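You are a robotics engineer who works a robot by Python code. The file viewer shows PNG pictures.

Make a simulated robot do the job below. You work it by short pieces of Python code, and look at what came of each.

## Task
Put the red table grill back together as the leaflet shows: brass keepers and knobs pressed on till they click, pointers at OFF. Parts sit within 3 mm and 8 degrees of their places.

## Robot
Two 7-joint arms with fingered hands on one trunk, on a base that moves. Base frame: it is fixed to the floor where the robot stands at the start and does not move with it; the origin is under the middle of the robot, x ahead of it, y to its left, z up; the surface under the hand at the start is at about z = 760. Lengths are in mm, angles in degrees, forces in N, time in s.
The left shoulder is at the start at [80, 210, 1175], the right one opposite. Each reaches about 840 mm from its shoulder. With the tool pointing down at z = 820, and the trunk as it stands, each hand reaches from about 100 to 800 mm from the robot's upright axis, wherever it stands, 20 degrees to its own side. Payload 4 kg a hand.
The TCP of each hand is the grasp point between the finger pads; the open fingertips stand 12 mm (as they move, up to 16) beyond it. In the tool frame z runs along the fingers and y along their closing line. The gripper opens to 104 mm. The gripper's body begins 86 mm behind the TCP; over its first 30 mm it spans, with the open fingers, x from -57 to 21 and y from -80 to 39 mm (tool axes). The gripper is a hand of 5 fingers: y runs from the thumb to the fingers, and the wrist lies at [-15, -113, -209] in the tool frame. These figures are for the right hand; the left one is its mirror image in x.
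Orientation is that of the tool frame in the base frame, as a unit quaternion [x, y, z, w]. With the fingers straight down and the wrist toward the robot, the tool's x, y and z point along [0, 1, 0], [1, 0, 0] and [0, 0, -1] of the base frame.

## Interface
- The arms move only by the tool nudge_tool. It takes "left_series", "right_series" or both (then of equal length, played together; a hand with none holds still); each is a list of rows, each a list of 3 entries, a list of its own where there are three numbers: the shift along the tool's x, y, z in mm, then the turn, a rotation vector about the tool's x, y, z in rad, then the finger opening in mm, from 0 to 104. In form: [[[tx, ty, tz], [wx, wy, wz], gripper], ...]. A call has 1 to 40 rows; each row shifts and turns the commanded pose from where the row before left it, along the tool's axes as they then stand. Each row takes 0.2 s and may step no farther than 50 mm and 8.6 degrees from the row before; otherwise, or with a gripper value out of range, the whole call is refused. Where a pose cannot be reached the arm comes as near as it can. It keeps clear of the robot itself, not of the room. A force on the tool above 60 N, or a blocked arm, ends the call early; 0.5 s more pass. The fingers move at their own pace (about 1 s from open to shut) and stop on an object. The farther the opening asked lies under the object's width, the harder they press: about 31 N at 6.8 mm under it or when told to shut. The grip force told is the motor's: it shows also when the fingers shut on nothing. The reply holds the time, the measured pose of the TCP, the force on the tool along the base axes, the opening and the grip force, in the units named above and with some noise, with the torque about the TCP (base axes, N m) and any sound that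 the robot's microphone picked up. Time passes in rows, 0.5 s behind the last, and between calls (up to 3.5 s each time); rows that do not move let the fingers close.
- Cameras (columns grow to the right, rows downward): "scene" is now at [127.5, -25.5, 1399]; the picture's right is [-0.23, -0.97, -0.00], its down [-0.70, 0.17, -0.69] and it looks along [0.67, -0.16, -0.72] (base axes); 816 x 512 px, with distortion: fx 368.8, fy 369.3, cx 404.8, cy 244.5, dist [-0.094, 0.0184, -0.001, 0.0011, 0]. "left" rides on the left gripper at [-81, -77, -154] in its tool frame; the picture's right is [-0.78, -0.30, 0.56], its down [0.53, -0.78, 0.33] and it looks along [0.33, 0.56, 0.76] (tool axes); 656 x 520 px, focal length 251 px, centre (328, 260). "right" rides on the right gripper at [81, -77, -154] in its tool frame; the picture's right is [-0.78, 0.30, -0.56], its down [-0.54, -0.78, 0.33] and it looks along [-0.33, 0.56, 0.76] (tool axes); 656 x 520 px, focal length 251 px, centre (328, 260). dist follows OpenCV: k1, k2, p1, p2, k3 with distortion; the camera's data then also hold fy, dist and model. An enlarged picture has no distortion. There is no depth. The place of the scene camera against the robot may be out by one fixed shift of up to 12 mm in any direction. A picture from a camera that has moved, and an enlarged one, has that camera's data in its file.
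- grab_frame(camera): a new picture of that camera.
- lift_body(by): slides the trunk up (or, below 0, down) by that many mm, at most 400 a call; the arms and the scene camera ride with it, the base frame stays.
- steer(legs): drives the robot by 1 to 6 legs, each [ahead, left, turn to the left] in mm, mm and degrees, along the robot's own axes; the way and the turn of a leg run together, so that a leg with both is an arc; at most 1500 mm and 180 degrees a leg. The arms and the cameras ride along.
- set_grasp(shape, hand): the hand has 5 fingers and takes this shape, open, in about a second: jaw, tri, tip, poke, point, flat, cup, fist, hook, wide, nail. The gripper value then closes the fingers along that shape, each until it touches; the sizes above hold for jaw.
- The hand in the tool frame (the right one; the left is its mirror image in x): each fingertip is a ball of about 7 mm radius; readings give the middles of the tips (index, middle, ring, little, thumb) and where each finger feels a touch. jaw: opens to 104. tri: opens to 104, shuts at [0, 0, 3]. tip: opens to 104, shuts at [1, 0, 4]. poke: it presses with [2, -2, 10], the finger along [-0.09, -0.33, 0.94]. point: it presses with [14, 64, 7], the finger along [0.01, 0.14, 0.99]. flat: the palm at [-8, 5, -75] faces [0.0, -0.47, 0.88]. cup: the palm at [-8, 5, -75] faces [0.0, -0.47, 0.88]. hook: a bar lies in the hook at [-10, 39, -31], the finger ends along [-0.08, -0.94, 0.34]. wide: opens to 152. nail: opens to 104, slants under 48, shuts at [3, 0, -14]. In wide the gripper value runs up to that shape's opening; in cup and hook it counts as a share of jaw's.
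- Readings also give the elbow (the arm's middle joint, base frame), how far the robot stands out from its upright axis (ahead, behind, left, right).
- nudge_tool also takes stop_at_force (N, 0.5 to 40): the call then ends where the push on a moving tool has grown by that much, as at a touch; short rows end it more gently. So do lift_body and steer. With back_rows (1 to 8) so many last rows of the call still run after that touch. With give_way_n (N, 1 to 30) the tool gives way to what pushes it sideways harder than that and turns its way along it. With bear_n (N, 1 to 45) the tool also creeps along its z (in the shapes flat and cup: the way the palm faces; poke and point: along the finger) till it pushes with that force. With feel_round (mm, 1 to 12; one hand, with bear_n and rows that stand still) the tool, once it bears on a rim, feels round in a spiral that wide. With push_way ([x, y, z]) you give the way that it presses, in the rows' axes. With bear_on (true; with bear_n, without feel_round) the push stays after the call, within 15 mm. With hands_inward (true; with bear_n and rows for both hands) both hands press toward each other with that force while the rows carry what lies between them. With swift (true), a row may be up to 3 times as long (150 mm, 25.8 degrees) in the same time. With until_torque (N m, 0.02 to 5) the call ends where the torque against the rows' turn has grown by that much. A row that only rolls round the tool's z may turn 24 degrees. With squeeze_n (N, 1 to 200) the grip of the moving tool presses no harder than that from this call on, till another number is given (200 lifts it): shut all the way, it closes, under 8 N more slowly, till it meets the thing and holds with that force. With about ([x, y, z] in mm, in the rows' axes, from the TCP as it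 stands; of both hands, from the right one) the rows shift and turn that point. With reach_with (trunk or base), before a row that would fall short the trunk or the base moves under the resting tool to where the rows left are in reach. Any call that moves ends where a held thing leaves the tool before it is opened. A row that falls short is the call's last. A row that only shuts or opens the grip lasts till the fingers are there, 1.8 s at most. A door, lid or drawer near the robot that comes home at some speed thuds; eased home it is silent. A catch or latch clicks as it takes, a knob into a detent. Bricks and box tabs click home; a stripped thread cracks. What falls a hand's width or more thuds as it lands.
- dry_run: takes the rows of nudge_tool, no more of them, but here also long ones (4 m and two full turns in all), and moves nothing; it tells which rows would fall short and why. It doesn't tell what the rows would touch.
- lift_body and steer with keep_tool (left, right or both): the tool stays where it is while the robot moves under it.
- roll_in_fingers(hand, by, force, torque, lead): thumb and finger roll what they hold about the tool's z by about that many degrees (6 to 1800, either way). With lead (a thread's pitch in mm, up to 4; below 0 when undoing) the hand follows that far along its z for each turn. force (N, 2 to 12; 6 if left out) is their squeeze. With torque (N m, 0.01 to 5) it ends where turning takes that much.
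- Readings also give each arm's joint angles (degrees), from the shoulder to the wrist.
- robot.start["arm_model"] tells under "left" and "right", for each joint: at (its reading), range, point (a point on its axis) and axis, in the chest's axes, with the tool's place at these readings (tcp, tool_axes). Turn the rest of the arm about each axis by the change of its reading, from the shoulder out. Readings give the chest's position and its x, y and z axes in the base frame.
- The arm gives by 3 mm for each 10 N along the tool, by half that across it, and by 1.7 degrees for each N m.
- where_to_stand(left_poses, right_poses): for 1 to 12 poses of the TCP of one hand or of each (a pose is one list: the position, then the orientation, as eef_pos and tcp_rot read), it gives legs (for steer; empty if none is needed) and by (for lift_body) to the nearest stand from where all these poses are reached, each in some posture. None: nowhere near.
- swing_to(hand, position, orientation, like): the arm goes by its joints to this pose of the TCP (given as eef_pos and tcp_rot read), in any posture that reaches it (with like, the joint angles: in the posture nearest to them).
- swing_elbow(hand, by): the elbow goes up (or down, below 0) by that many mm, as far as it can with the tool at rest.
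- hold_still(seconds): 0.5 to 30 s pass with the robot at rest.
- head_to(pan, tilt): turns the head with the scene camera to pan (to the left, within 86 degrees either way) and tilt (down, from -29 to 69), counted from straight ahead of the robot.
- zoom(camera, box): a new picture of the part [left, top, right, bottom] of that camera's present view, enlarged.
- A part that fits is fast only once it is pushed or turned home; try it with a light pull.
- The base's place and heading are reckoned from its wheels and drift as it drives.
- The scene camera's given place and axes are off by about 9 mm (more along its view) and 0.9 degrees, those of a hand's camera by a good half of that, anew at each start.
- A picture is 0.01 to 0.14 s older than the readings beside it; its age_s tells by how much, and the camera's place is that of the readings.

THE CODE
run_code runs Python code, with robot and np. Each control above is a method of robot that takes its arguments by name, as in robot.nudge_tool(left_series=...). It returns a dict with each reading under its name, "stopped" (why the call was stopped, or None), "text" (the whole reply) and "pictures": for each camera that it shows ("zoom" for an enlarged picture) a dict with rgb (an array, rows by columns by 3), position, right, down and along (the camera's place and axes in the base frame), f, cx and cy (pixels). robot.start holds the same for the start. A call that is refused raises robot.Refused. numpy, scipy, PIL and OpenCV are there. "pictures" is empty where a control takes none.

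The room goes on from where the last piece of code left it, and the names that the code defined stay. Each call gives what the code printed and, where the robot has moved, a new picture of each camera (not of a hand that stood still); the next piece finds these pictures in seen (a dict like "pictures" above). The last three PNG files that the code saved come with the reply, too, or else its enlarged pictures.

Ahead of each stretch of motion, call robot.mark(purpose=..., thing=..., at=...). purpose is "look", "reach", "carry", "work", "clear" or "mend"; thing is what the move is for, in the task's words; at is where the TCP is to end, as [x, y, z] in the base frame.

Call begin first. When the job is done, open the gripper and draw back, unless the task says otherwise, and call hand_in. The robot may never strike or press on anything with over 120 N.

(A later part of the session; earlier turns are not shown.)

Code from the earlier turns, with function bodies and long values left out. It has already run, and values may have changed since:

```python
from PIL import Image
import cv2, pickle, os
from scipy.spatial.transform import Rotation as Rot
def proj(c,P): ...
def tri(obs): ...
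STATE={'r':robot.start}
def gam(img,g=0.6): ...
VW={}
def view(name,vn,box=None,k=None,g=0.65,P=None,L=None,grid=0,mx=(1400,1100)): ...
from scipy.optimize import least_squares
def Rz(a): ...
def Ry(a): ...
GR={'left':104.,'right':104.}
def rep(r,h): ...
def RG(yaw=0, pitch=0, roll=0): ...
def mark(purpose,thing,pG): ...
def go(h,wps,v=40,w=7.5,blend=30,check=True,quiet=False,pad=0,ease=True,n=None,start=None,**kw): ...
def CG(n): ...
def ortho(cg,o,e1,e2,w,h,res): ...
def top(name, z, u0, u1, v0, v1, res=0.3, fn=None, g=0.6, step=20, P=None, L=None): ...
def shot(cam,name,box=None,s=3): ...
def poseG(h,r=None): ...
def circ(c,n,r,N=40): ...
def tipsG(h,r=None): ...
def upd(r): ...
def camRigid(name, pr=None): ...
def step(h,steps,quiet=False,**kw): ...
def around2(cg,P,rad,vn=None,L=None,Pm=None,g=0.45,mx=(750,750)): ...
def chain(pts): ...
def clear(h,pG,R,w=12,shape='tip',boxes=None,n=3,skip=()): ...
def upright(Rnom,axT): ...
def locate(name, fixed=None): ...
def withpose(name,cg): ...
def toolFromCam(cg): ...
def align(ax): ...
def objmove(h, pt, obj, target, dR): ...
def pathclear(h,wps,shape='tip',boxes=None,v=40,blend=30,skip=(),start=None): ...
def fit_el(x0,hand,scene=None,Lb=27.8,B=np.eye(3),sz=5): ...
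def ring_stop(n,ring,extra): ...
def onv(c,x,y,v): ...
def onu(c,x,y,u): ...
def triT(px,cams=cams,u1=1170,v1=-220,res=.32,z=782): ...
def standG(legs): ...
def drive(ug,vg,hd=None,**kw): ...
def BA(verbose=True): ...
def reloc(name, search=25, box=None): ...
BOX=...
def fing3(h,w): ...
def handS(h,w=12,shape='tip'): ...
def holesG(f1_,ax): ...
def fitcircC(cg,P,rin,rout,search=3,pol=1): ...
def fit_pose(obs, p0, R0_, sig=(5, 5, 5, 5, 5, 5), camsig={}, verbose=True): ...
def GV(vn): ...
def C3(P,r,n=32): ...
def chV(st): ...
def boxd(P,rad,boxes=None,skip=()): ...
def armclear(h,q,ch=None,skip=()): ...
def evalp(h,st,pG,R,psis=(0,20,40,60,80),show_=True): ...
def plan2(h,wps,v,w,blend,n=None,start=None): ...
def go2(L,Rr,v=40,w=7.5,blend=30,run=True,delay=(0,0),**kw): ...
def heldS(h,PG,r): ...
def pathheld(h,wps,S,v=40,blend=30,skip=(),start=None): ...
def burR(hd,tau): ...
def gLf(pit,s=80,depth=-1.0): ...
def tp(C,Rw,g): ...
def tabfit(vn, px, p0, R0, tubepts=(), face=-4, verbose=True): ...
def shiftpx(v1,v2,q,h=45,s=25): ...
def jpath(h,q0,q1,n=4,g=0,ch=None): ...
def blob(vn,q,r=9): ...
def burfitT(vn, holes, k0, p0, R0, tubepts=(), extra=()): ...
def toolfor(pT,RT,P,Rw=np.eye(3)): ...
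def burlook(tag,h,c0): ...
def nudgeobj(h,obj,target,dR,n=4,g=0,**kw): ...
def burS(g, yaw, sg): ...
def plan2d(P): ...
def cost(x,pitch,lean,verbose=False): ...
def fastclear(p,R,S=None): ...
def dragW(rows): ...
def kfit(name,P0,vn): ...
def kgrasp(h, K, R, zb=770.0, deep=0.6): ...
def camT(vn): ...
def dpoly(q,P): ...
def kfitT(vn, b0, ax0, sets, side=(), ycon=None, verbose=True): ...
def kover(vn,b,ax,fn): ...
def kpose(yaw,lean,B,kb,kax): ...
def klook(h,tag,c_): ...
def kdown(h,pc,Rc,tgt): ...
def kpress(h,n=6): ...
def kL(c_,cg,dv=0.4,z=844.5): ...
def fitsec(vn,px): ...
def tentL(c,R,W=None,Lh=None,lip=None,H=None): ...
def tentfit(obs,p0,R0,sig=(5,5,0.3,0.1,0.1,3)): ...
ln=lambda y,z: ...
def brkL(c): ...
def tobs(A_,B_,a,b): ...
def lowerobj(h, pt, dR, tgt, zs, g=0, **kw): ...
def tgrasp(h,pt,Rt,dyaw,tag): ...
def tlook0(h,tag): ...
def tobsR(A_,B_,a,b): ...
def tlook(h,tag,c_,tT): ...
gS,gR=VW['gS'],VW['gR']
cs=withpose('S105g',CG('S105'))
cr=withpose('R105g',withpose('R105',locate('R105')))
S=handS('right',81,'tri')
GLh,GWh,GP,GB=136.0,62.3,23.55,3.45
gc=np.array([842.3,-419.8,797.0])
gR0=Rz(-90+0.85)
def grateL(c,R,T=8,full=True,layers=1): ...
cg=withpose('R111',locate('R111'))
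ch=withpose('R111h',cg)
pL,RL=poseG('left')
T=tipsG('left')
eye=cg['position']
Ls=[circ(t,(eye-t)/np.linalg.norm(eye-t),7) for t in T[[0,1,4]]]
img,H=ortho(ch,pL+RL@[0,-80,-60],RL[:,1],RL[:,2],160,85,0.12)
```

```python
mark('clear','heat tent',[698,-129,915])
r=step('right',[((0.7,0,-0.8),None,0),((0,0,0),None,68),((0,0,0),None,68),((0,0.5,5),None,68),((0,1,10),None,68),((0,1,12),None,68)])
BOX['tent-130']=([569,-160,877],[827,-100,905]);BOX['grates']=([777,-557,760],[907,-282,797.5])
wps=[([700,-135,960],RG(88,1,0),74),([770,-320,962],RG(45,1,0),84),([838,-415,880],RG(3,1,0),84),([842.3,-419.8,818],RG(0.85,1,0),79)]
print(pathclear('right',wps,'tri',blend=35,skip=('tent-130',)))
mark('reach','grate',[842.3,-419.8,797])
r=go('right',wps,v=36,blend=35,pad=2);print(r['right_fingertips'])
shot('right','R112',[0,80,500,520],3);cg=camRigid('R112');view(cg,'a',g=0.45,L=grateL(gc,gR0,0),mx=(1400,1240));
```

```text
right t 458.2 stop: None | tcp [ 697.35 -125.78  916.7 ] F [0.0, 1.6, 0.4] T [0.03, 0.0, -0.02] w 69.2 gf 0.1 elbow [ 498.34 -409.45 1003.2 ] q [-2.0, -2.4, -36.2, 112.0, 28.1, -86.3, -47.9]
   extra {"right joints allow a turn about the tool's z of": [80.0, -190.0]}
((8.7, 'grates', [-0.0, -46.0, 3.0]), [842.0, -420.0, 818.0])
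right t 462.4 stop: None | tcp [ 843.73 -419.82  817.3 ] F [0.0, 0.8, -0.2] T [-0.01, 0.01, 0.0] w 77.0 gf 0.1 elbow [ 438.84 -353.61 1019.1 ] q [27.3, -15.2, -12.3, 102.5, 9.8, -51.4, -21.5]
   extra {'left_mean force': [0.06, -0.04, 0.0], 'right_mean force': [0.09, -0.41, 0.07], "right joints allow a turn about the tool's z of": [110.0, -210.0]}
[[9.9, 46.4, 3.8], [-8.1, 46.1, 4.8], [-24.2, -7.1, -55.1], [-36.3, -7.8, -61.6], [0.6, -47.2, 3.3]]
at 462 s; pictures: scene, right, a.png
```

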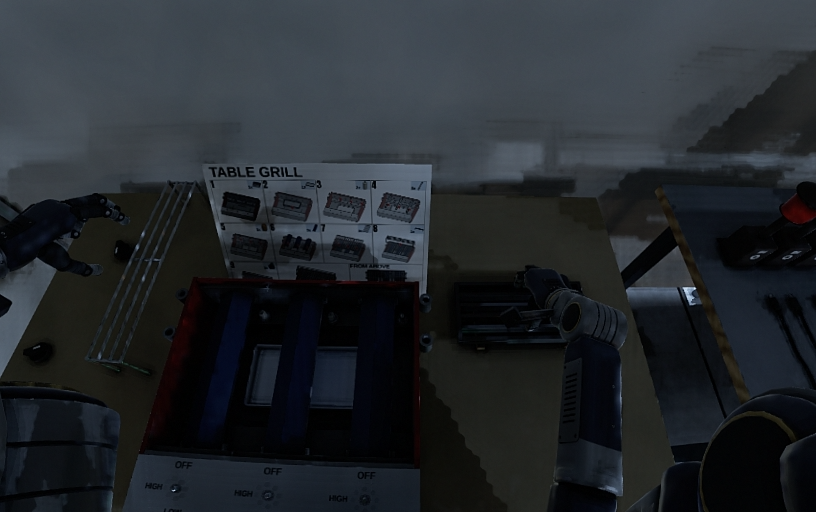

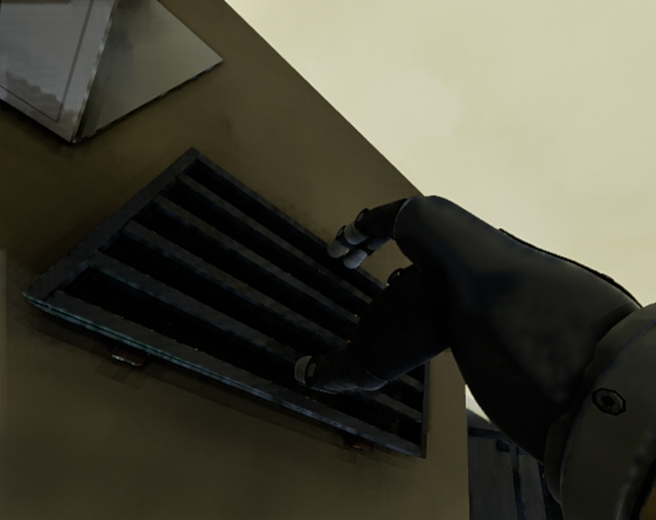

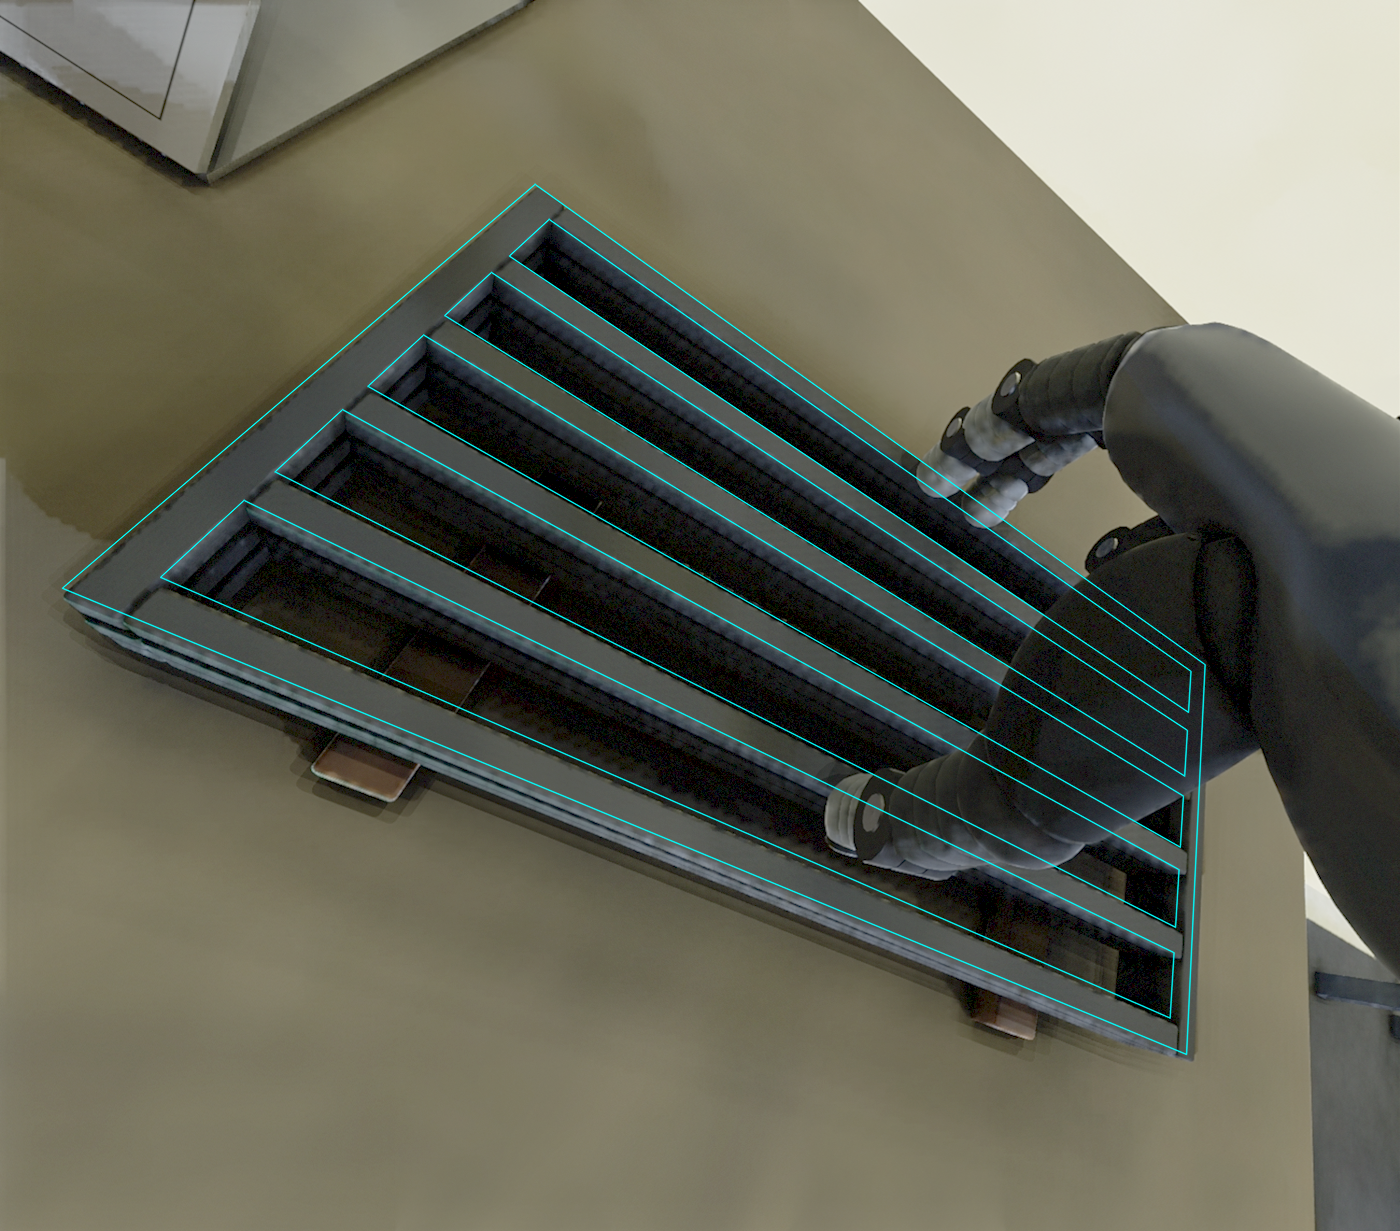

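```python
from scipy.ndimage import map_coordinates,gaussian_filter
def edgefit(cg,segs,p0,R0,mask=None,search=(9,4,3),sig=(5,5,3,2,2,3),step_=4,minc=2.0,verbose=True,shape=None,s0=None,ssig=None):
    # segs(shape)-> list of (A,B,polarity); polarity +1: brighter on the left of A->B as seen from above, 0: any
    I=gaussian_filter(gam(cg['rgb'],0.45).astype(float).mean(2),1.2);H,W=I.shape;p,R=np.array(p0,float),R0;s=np.array(s0 if s0 is not None else [],float)
    for k in search:
        obs=[];SG=segs(s)
        for j,(A,B,pol) in enumerate(SG):
            A,B=np.array(A,float),np.array(B,float);n=max(2,int(np.linalg.norm(B-A)/step_));d=(B-A)/np.linalg.norm(B-A);lf=np.cross([0,0,1.],d)
            for t in (np.arange(n)+.5)/n:
                M=A+(B-A)*t;q=proj(cg,p+np.array([M,M+d,M+lf])@R.T);tt=(q[1]-q[0])/np.linalg.norm(q[1]-q[0]);nn=np.array([-tt[1],tt[0]])
                if nn@(q[2]-q[0])<0: nn=-nn
                if not(k+6<q[0][0]<W-k-6 and k+6<q[0][1]<H-k-6) or (mask is not None and mask(q[0])): continue
                o=np.arange(-k-1,k+1.01,.5);X=q[0][None,None]+o[:,None,None]*nn+np.arange(-4,5,2.)[None,:,None]*tt
                g=np.gradient(map_coordinates(I,[X[...,1],X[...,0]],order=1).mean(1))*2;g=g*pol if pol else np.abs(g);i=g[1:-1].argmax()+1
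                if g[i]<minc or i in(1,len(g)-2): continue
                e=o[i]+.5*.5*(g[i-1]-g[i+1])/(g[i-1]-2*g[i]+g[i+1]);obs.append((j,t,q[0]+e*nn,nn))
        J=np.array([o[0] for o in obs]);T_=np.array([o[1] for o in obs])[:,None];Qp=np.array([o[2] for o in obs]);N=np.array([o[3] for o in obs])
        def f(x):
            SG=segs(np.array(s0)+x[6:]) if s0 is not None else segs(s);A=np.array([a[0] for a in SG],float)[J];B=np.array([a[1] for a in SG],float)[J]
            Rn=Rot.from_rotvec(np.radians(x[3:6])).as_matrix()@R0
            return np.concatenate([((proj(cg,p0+x[:3]+(A+(B-A)*T_)@Rn.T)-Qp)*N).sum(1)/0.8,x[:6]/np.array(sig)]+([x[6:]/np.array(ssig)] if s0 is not None else []))
        so=least_squares(f,np.zeros(6+len(s)),loss='cauchy');p=p0+so.x[:3];R=Rot.from_rotvec(np.radians(so.x[3:6])).as_matrix()@R0
        if s0 is not None: s=np.array(s0)+so.x[6:]
    if verbose: print('edgefit',len(obs),'pts',np.bincount(J),'med px %.2f'%(np.median(np.abs(so.fun))*.8),'pose',p.round(2),Rot.from_matrix(R).as_euler('ZYX',degrees=True).round(2),s.round(2),'sd',np.sqrt(np.diag(np.linalg.inv(so.jac.T@so.jac))).round(2))
    return p,R,s
import matplotlib.path as mp_ if False else None
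```

```text
Traceback (most recent call last):
  File "code223", line 26
    import matplotlib.path as mp_ if False else None
                                  ^^
SyntaxError: invalid syntax
at 462 s; pictures: none, as the robot has not moved
```

```python
from scipy.ndimage import map_coordinates,gaussian_filter
def edgefit(cg,segs,p0,R0,mask=None,search=(9,4,3),sig=(5,5,3,2,2,3),step_=4,minc=2.0,verbose=True,s0=None,ssig=None):
    I=gaussian_filter(gam(cg['rgb'],0.45).astype(float).mean(2),1.2);H,W=I.shape;p0=np.array(p0,float);p,R=p0,R0;s=np.array(s0 if s0 is not None else [],float)
    for k in search:
        obs=[];SG=segs(s)
        for j,(A,B,pol) in enumerate(SG):
            A,B=np.array(A,float),np.array(B,float);n=max(2,int(np.linalg.norm(B-A)/step_));d=(B-A)/np.linalg.norm(B-A);lf=np.cross([0,0,1.],d)
            for t in (np.arange(n)+.5)/n:
                M=A+(B-A)*t;q=proj(cg,p+np.array([M,M+d,M+lf])@R.T);tt=(q[1]-q[0])/np.linalg.norm(q[1]-q[0]);nn=np.array([-tt[1],tt[0]])
                if nn@(q[2]-q[0])<0: nn=-nn
                if not(k+6<q[0][0]<W-k-6 and k+6<q[0][1]<H-k-6) or (mask is not None and mask(cg,q[0])): continue
                o=np.arange(-k-1,k+1.01,.5);X=q[0][None,None]+o[:,None,None]*nn+np.arange(-4,5,2.)[None,:,None]*tt
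                g=np.gradient(map_coordinates(I,[X[...,1],X[...,0]],order=1).mean(1))*2;g=g*pol if pol else np.abs(g);i=g[1:-1].argmax()+1
                if g[i]<minc or i in(1,len(g)-2): continue
                e=o[i]+.5*.5*(g[i-1]-g[i+1])/(g[i-1]-2*g[i]+g[i+1]);obs.append((j,t,q[0]+e*nn,nn))
        J=np.array([o[0] for o in obs]);T_=np.array([o[1] for o in obs])[:,None];Qp=np.array([o[2] for o in obs]);N=np.array([o[3] for o in obs])
        def f(x):
            SG=segs(np.array(s0)+x[6:]) if s0 is not None else segs(s);A=np.array([a[0] for a in SG],float)[J];B=np.array([a[1] for a in SG],float)[J]
            Rn=Rot.from_rotvec(np.radians(x[3:6])).as_matrix()@R0
            return np.concatenate([((proj(cg,p0+x[:3]+(A+(B-A)*T_)@Rn.T)-Qp)*N).sum(1)/0.8,x[:6]/np.array(sig)]+([x[6:]/np.array(ssig)] if s0 is not None else []))
        so=least_squares(f,np.zeros(6+len(s)),loss='cauchy');p=p0+so.x[:3];R=Rot.from_rotvec(np.radians(so.x[3:6])).as_matrix()@R0
        if s0 is not None: s=np.array(s0)+so.x[6:]
    if verbose: print('edgefit',len(obs),'pts',np.bincount(J),'med px %.2f'%(np.median(np.abs(so.fun))*.8),'pose',p.round(2),Rot.from_matrix(R).as_euler('ZYX',degrees=True).round(2),s.round(2),'sd',np.sqrt(np.diag(np.linalg.inv(so.jac.T@so.jac))).round(2))
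    return p,R,s
# the right hand's outline in its own camera, as directions
_hp=np.array([(905,500),(905,460),(945,400),(1015,345),(1140,315),(1230,310),(1500,440),(1500,1000),(1390,1000),(1245,770),(1190,800),(1070,885),(950,895),(815,860),(810,775),(880,755),(965,735),(1000,650),(1075,560),(1040,500),(990,540),(950,520)],float)
_v=VW['a'];HPR=np.c_[(_hp[:,0]-_v['cx'])/_v['f'],(_hp[:,1]-_v['cy'])/_v['f']].astype(np.float32)
def maskR(cg,q): return cv2.pointPolygonTest(HPR,(float((q[0]-cg['cx'])/cg['f']),float((q[1]-cg['cy'])/cg['f'])),False)>=0
def gsegs(s):
    Lh,P=(s[0],s[1]) if len(s) else (GLh,GP);Wh=2.5*P+GB
    S=[([-Lh+11,(i-2.5)*P+GB,0],[Lh-11,(i-2.5)*P+GB,0],-1) for i in range(5)]
    return S+[([-Lh+2,Wh,0],[Lh-2,Wh,0],0),([-Lh,-Wh+2,0],[-Lh,Wh-2,0],0),([Lh,-Wh+2,0],[Lh,Wh-2,0],0)]
pg,Rg,s=edgefit(cg,gsegs,gc+[-0.8,-0.5,0],gR0)
view(cg,'a',g=0.45,L=grateL(pg,Rg,0),mx=(1400,1240));p,R=poseG('right');print(p,R.T@(pg-p))
# shape from the two earlier, steeper views
edgefit(cr,gsegs,gc,gR0,sig=(5,5,0.01,.01,.01,3),s0=[GLh,GP],ssig=[2,.5]);edgefit(cs,gsegs,gc,gR0,sig=(5,5,0.01,.01,.01,3),s0=[GLh,GP],ssig=[2,.5]);edgefit(cg,gsegs,pg,Rg,mask=maskR,s0=[GLh,GP],ssig=[0.01,.5]);
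pg,Rg,s=edgefit(cg,gsegs,pg,Rg,mask=maskR);print(R.T@(pg-p))
```

```text
edgefit 331 pts [61 48 46 43 44 46 22 21] med px 0.23 pose [ 840.97 -421.04  798.77] [-89.13  -0.04   0.05] [] sd [0.03 0.06 0.06 0.05 0.07 0.02]
[ 843.73 -419.82  817.3 ] [-1.1  -3.11 18.49]
edgefit 400 pts [61 63 63 63 63 43 20 24] med px 0.12 pose [ 842.1  -420.03  797.  ] [-89.13   0.     0.  ] [137.04  23.68] sd [0.01 0.07 0.01 0.01 0.01 0.01 0.07 0.01]
edgefit 396 pts [62 62 62 62 62 28 28 30] med px 0.24 pose [ 842.65 -419.97  797.  ] [-89.07   0.     0.  ] [135.71  23.67] sd [0.02 0.07 0.01 0.01 0.01 0.02 0.07 0.01]
edgefit 307 pts [61 42 43 40 43 37 22 19] med px 0.19 pose [ 841.13 -420.86  798.53] [-89.15  -0.15  -0.03] [136.    23.62] sd [0.06 0.09 0.1  0.06 0.08 0.02 0.01 0.02]
edgefit 308 pts [61 42 43 40 43 37 23 19] med px 0.22 pose [ 840.97 -421.03  798.76] [-89.13  -0.05   0.07] [] sd [0.03 0.06 0.06 0.05 0.07 0.02]
[-1.09 -3.11 18.49]
at 462 s; pictures: a.png
```

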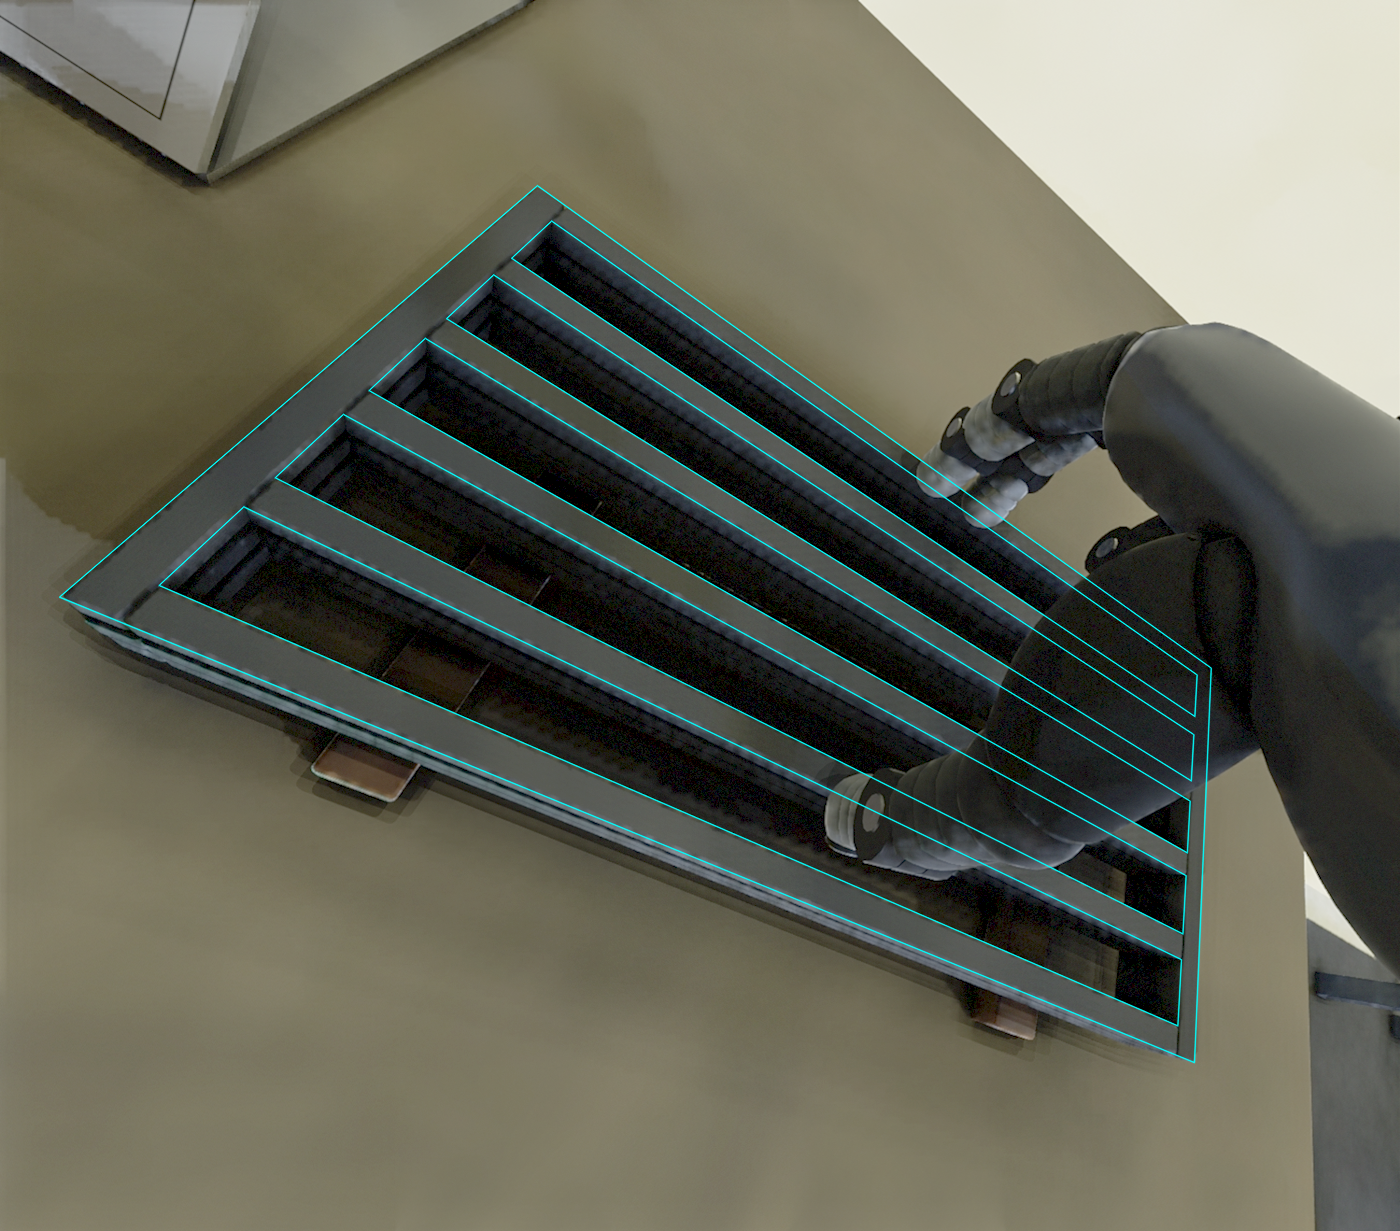

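```python
GP=23.62;GWh=2.5*GP+GB
pg,Rg,s=edgefit(cg,gsegs,pg,Rg,mask=maskR)
def ginsert(h,pg,Rg,zt=0.1,F=12):
    p,R=poseG(h);yt=np.degrees(np.arctan2(R[1,1],R[0,1]));yo=np.degrees(np.arctan2(Rg[1,1],Rg[0,1]))
    tg=pg-Rz(yo-yt)@R@[0,-0.4,zt];d=tg-p;print('move',d,yo-yt);g=GR[h];dz=-d[2]-13;l=np.array([d[0],d[1],0]);assert dz>0
    return step(h,[(l*.6+[0,0,-dz*.3],Rz(yo-yt),g),(l*.4+[0,0,-dz*.4],None,g),((0,0,-dz*.3),None,g)]+[((0,0,-13/7),None,g)]*7,stop_at_force=F)
def glook(h,tag,gT,search=(14,5,3),show_=True):
    n='R'+tag;shot(h,n,[0,80,500,520],3);cg=camRigid(n);p,R=poseG(h)
    pg,Rg,s=edgefit(cg,gsegs,p+R@gT[0],R@gT[1],mask=maskR,search=search);gT=(R.T@(pg-p),R.T@Rg);print('in tool',gT[0].round(2),(Rot.from_matrix(gT[1]@np.diag([-1,1,-1.]).T).as_rotvec(degrees=True)).round(2))
    if show_: view(cg,'a',g=0.45,L=grateL(pg,Rg,0),mx=(1300,1150))
    return pg,Rg,gT
r=ginsert('right',pg,Rg);print(r['right_fingertips'])
p,R=poseG('right');pg,Rg,gT=glook('right','113',(R.T@(pg-p),R.T@Rg))
```

```text
edgefit 307 pts [61 42 43 40 43 37 22 19] med px 0.19 pose [ 841.14 -420.86  798.52] [-89.15  -0.15  -0.03] [] sd [0.03 0.06 0.06 0.05 0.07 0.02]
move [ -2.19  -1.03 -18.67] -0.3294090416483738
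right t 464.9 stop: None | tcp [ 842.79 -419.32  800.4 ] F [-1.7, 0.6, 2.3] T [-0.06, -0.18, -0.01] w 76.4 gf 0.1 elbow [ 434.53 -353.21 1018.8 ] q [27.2, -15.6, -11.6, 99.2, 10.9, -47.8, -22.7]
   extra {'right_touch': [None, [-9.1, 54.4, 1.9], None, None, None], "right joints allow a turn about the tool's z of": [130.0, -210.0]}
[[9.9, 46.4, 3.8], [-8.1, 44.4, 3.5], [-24.2, -7.1, -55.1], [-36.3, -7.8, -61.6], [-0.4, -47.8, 2.9]]
edgefit 287 pts [55 45 43 39 32 30 24 19] med px 0.17 pose [ 842.09 -419.57  798.87] [-89.04  -0.11   0.05] [] sd [0.02 0.06 0.05 0.04 0.06 0.02]
in tool [-0.23 -0.74  1.52] [ 1.25 -0.09 -0.03]
at 465 s; pictures: scene, right, a.png
```

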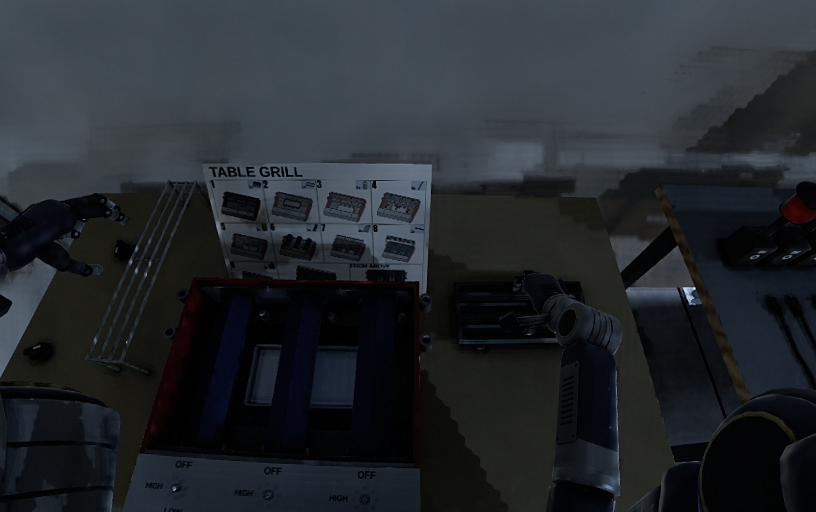

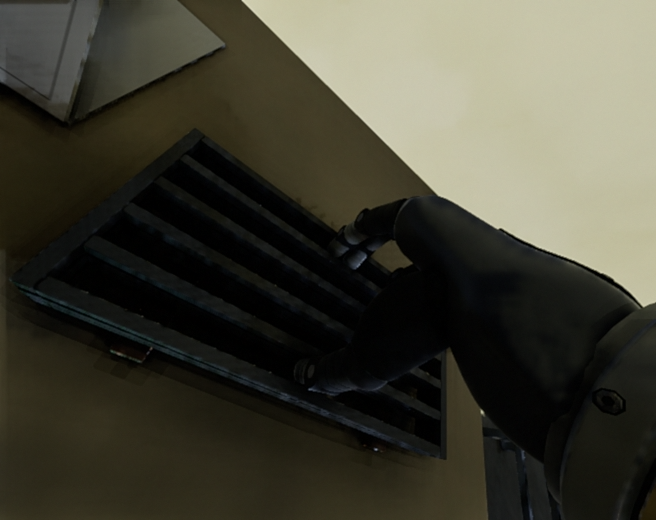

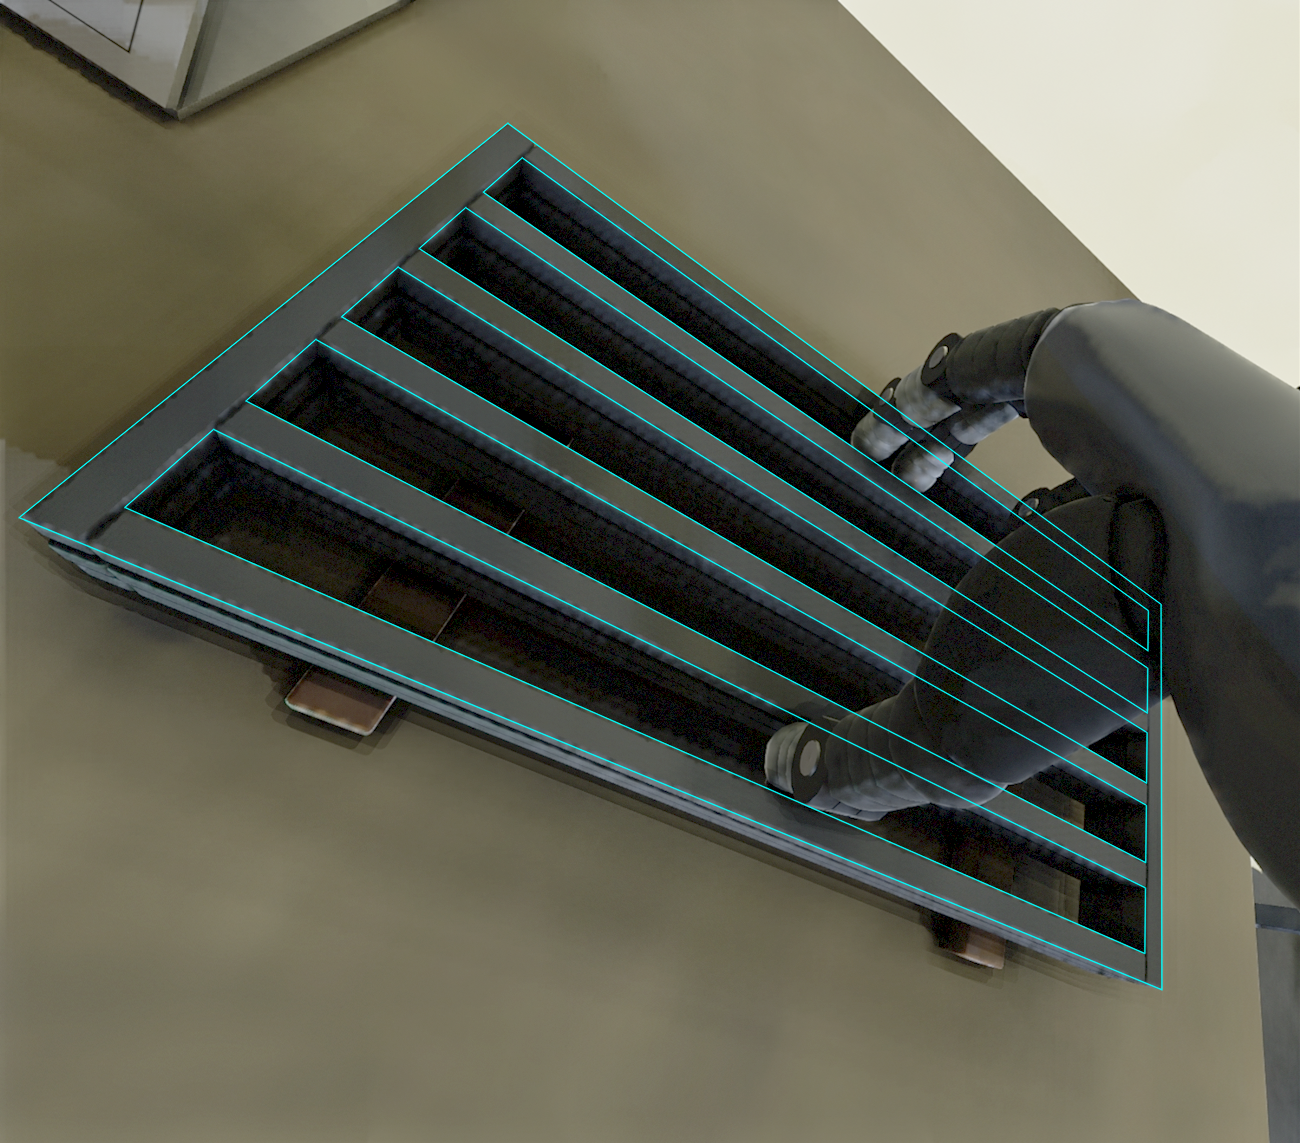

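```python
r=step('right',[((-0.3,0,-0.9),Ry(0.6),79),((0,0,0),None,0),((0,0,0),None,0),((0,0,0),None,0),((0,0,0),None,0)],squeeze_n=20);print(r['right_fingertips'])
pg,Rg,gT=glook('right','114',gT)
```

```text
right t 466.4 stop: None | tcp [ 843.44 -419.06  797.8 ] F [-0.4, -0.5, 2.8] T [-0.02, -0.05, 0.0] w 72.1 gf 19.6 elbow [ 440.25 -353.07 1018.6 ] q [27.2, -15.0, -12.0, 99.1, 10.1, -48.9, -21.9]
   extra {'left_mean force': [-0.09, -0.23, -0.29], 'right_mean force': [-1.4, 0.23, 3.32], 'right_touch': [[8.5, 37.9, 3.4], [-9.1, 37.5, 3.0], None, None, [0.3, -39.7, 3.6]], "right joints allow a turn about the tool's z of": [130.0, -210.0]}
[[9.1, 42.3, 3.7], [-8.2, 43.6, 3.8], [-25.5, -7.0, -61.9], [-35.9, -8.2, -67.2], [-0.2, -43.3, 2.8]]
edgefit 282 pts [55 45 43 38 32 29 22 18] med px 0.16 pose [ 842.8  -419.63  797.17] [-88.99   0.04   0.02] [] sd [0.02 0.06 0.05 0.04 0.06 0.02]
in tool [-0.56 -0.66  0.63] [ 0.37 -0.08  0.  ]
at 466 s; pictures: scene, right, a.png
```

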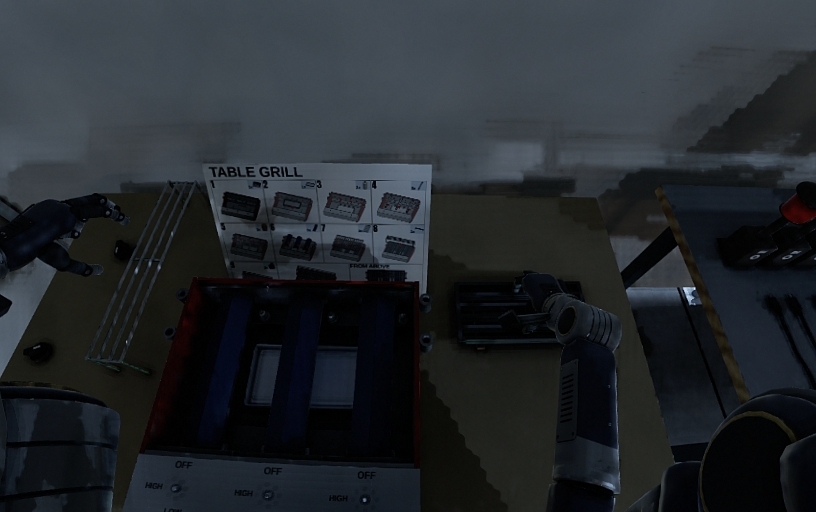

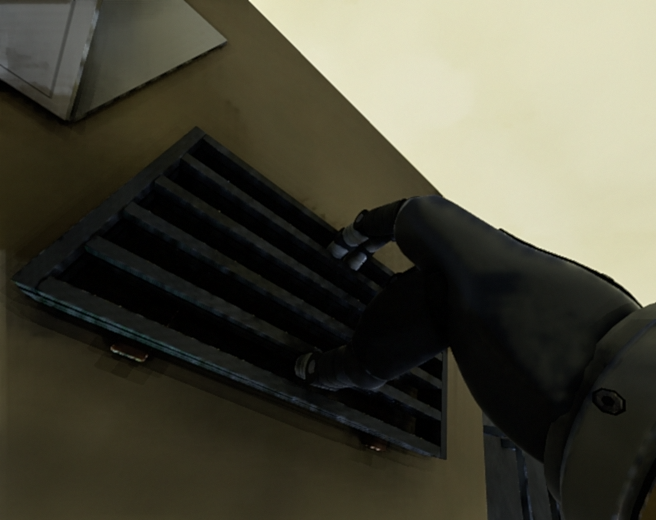

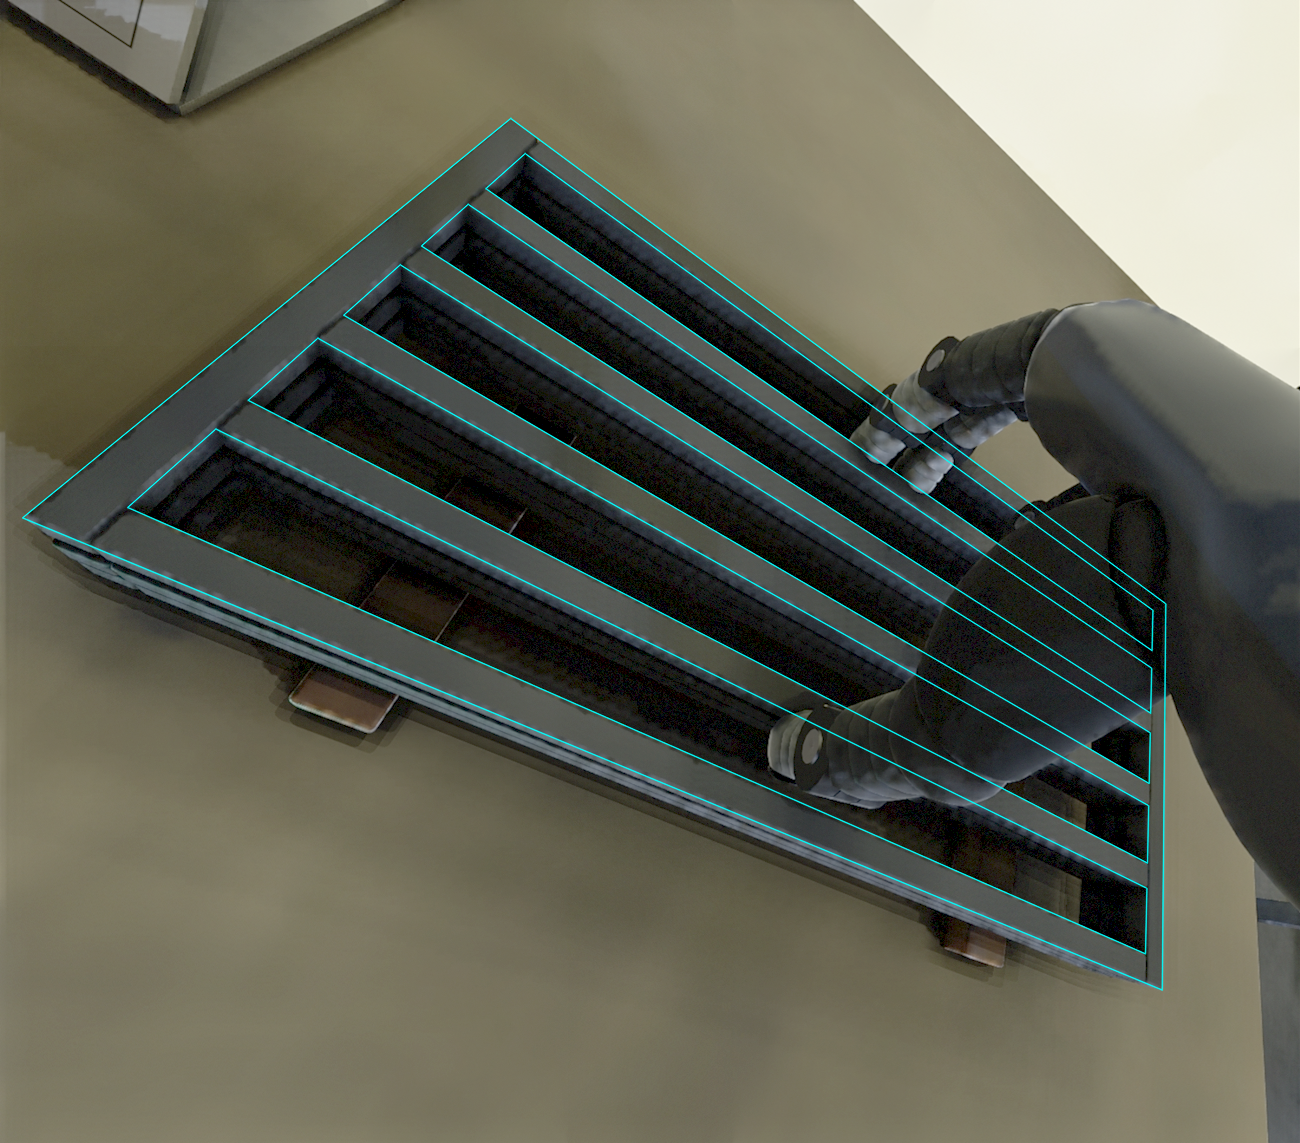

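```python
mark('carry','grate',[697,130,923])
r=step('right',[((0,0,2),None,0),((0,0,3),None,0),((0,0,5),None,0),((0,0,6),None,0),((0,0,0),None,0),((0,0,0),None,0)]);print(r['right_fingertips'])
pg,Rg,gT=glook('right','115',gT)
```

```text
right t 467.8 stop: None | tcp [ 843.46 -419.99  812.4 ] F [1.4, -0.5, -8.0] T [0.0, 0.03, 0.01] w 72.7 gf 20.5 elbow [ 440.25 -353.07 1018.6 ] q [27.1, -15.0, -12.0, 101.9, 9.5, -51.8, -21.0]
   extra {'left_mean force': [-0.04, 0.13, 0.07], 'right_mean force': [0.13, -0.08, -8.1], 'right_touch': [[9.0, 38.0, 4.8], [-8.5, 37.3, 4.1], None, None, [-0.1, -38.9, 3.1]], "right joints allow a turn about the tool's z of": [120.0, -210.0]}
[[8.8, 43.7, 3.8], [-8.2, 43.6, 3.8], [-24.6, -3.9, -66.8], [-36.5, -5.1, -70.4], [-0.2, -43.3, 2.8]]
edgefit 281 pts [52 41 40 39 32 29 30 18] med px 0.16 pose [ 843.06 -420.38  810.62] [-89.12  -0.93  -0.39] [] sd [0.02 0.06 0.05 0.04 0.06 0.02]
in tool [-0.39 -0.41  1.78] [ 0.55 -0.94  0.05]
at 468 s; pictures: scene, right, a.png
```

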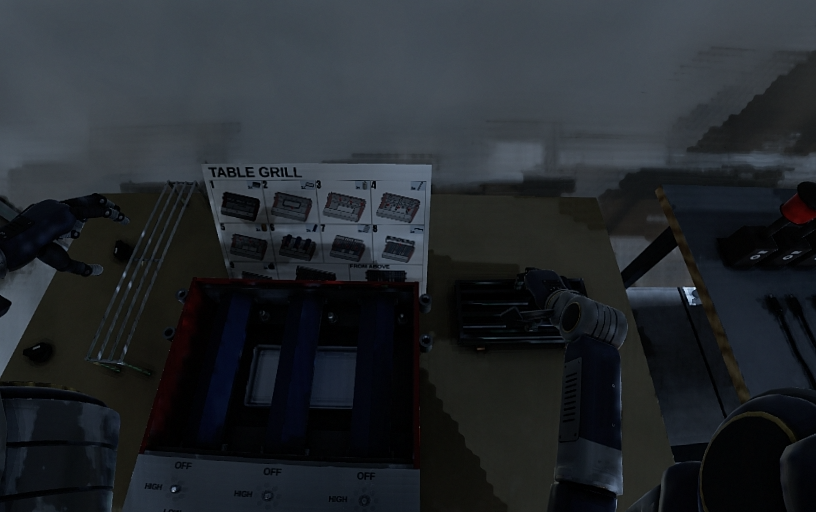

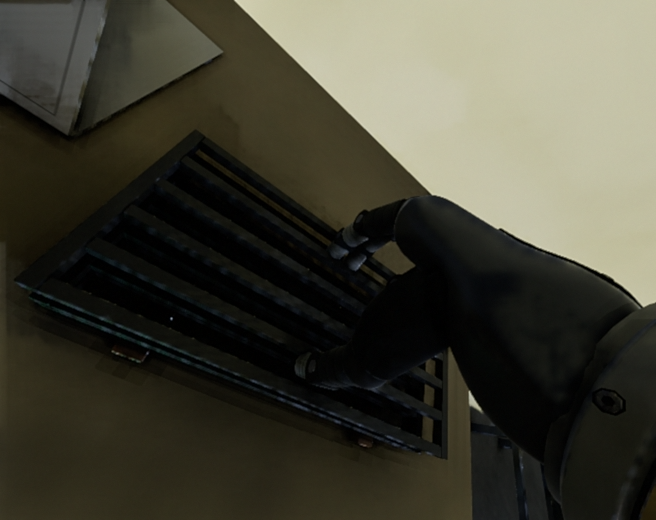

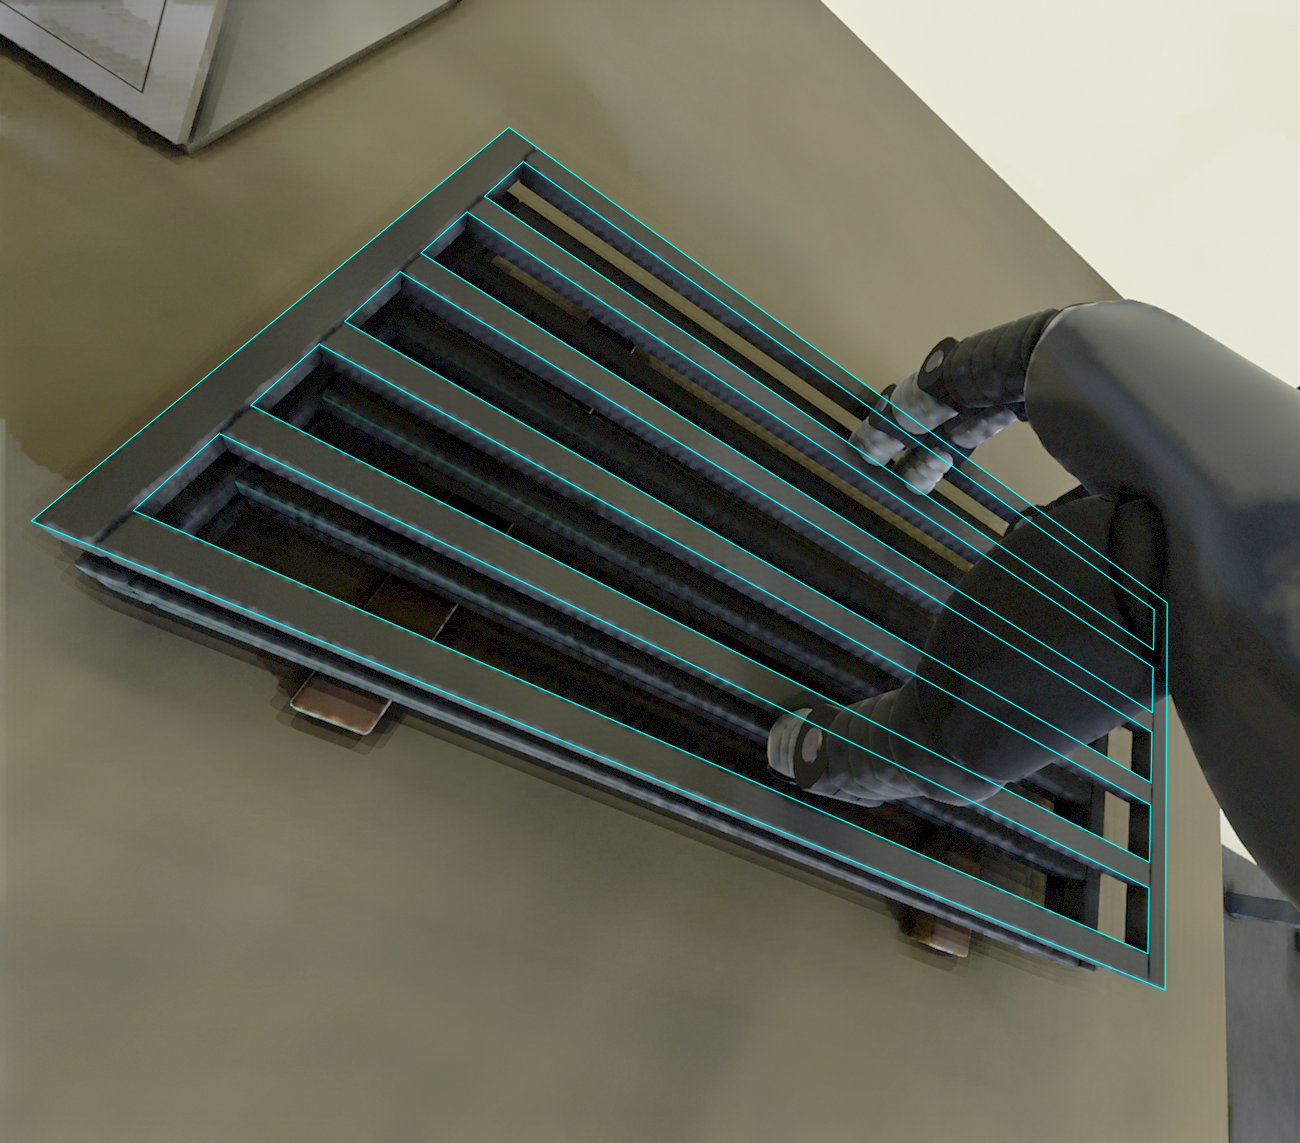

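```python
r=upd(robot.hold_still(seconds=2));rep(r,'right');print(r['right_fingertips'])
pg,Rg,gT=glook('right','116',gT,show_=False)
```

```text
right t 469.8 stop: None | tcp [ 843.56 -419.96  812.2 ] F [-0.5, 0.7, -8.0] T [0.02, 0.02, 0.05] w 72.7 gf 19.7 elbow [ 440.25 -353.07 1018.6 ] q [27.1, -15.0, -12.0, 101.8, 9.5, -51.7, -21.1]
   extra {'left_mean force': [0.28, 0.04, 0.08], 'right_mean force': [-0.16, 0.12, -8.16], 'right_touch': [[9.5, 37.2, 3.5], [-9.1, 37.8, 4.3], None, None, [-0.3, -38.9, 3.5]]}
[[8.8, 43.7, 3.8], [-8.2, 43.6, 3.8], [-24.6, -3.9, -66.8], [-36.5, -5.1, -70.4], [-0.2, -43.3, 2.8]]
edgefit 279 pts [53 42 40 39 32 29 27 17] med px 0.15 pose [ 843.18 -420.34  810.35] [-89.11  -1.47  -0.37] [] sd [0.02 0.07 0.05 0.05 0.07 0.02]
in tool [-0.37 -0.39  1.84] [ 0.53 -1.48  0.03]
at 470 s; pictures: scene, 1723_zoom.png, 1724_zoom.png, 1725_zoom.png
```

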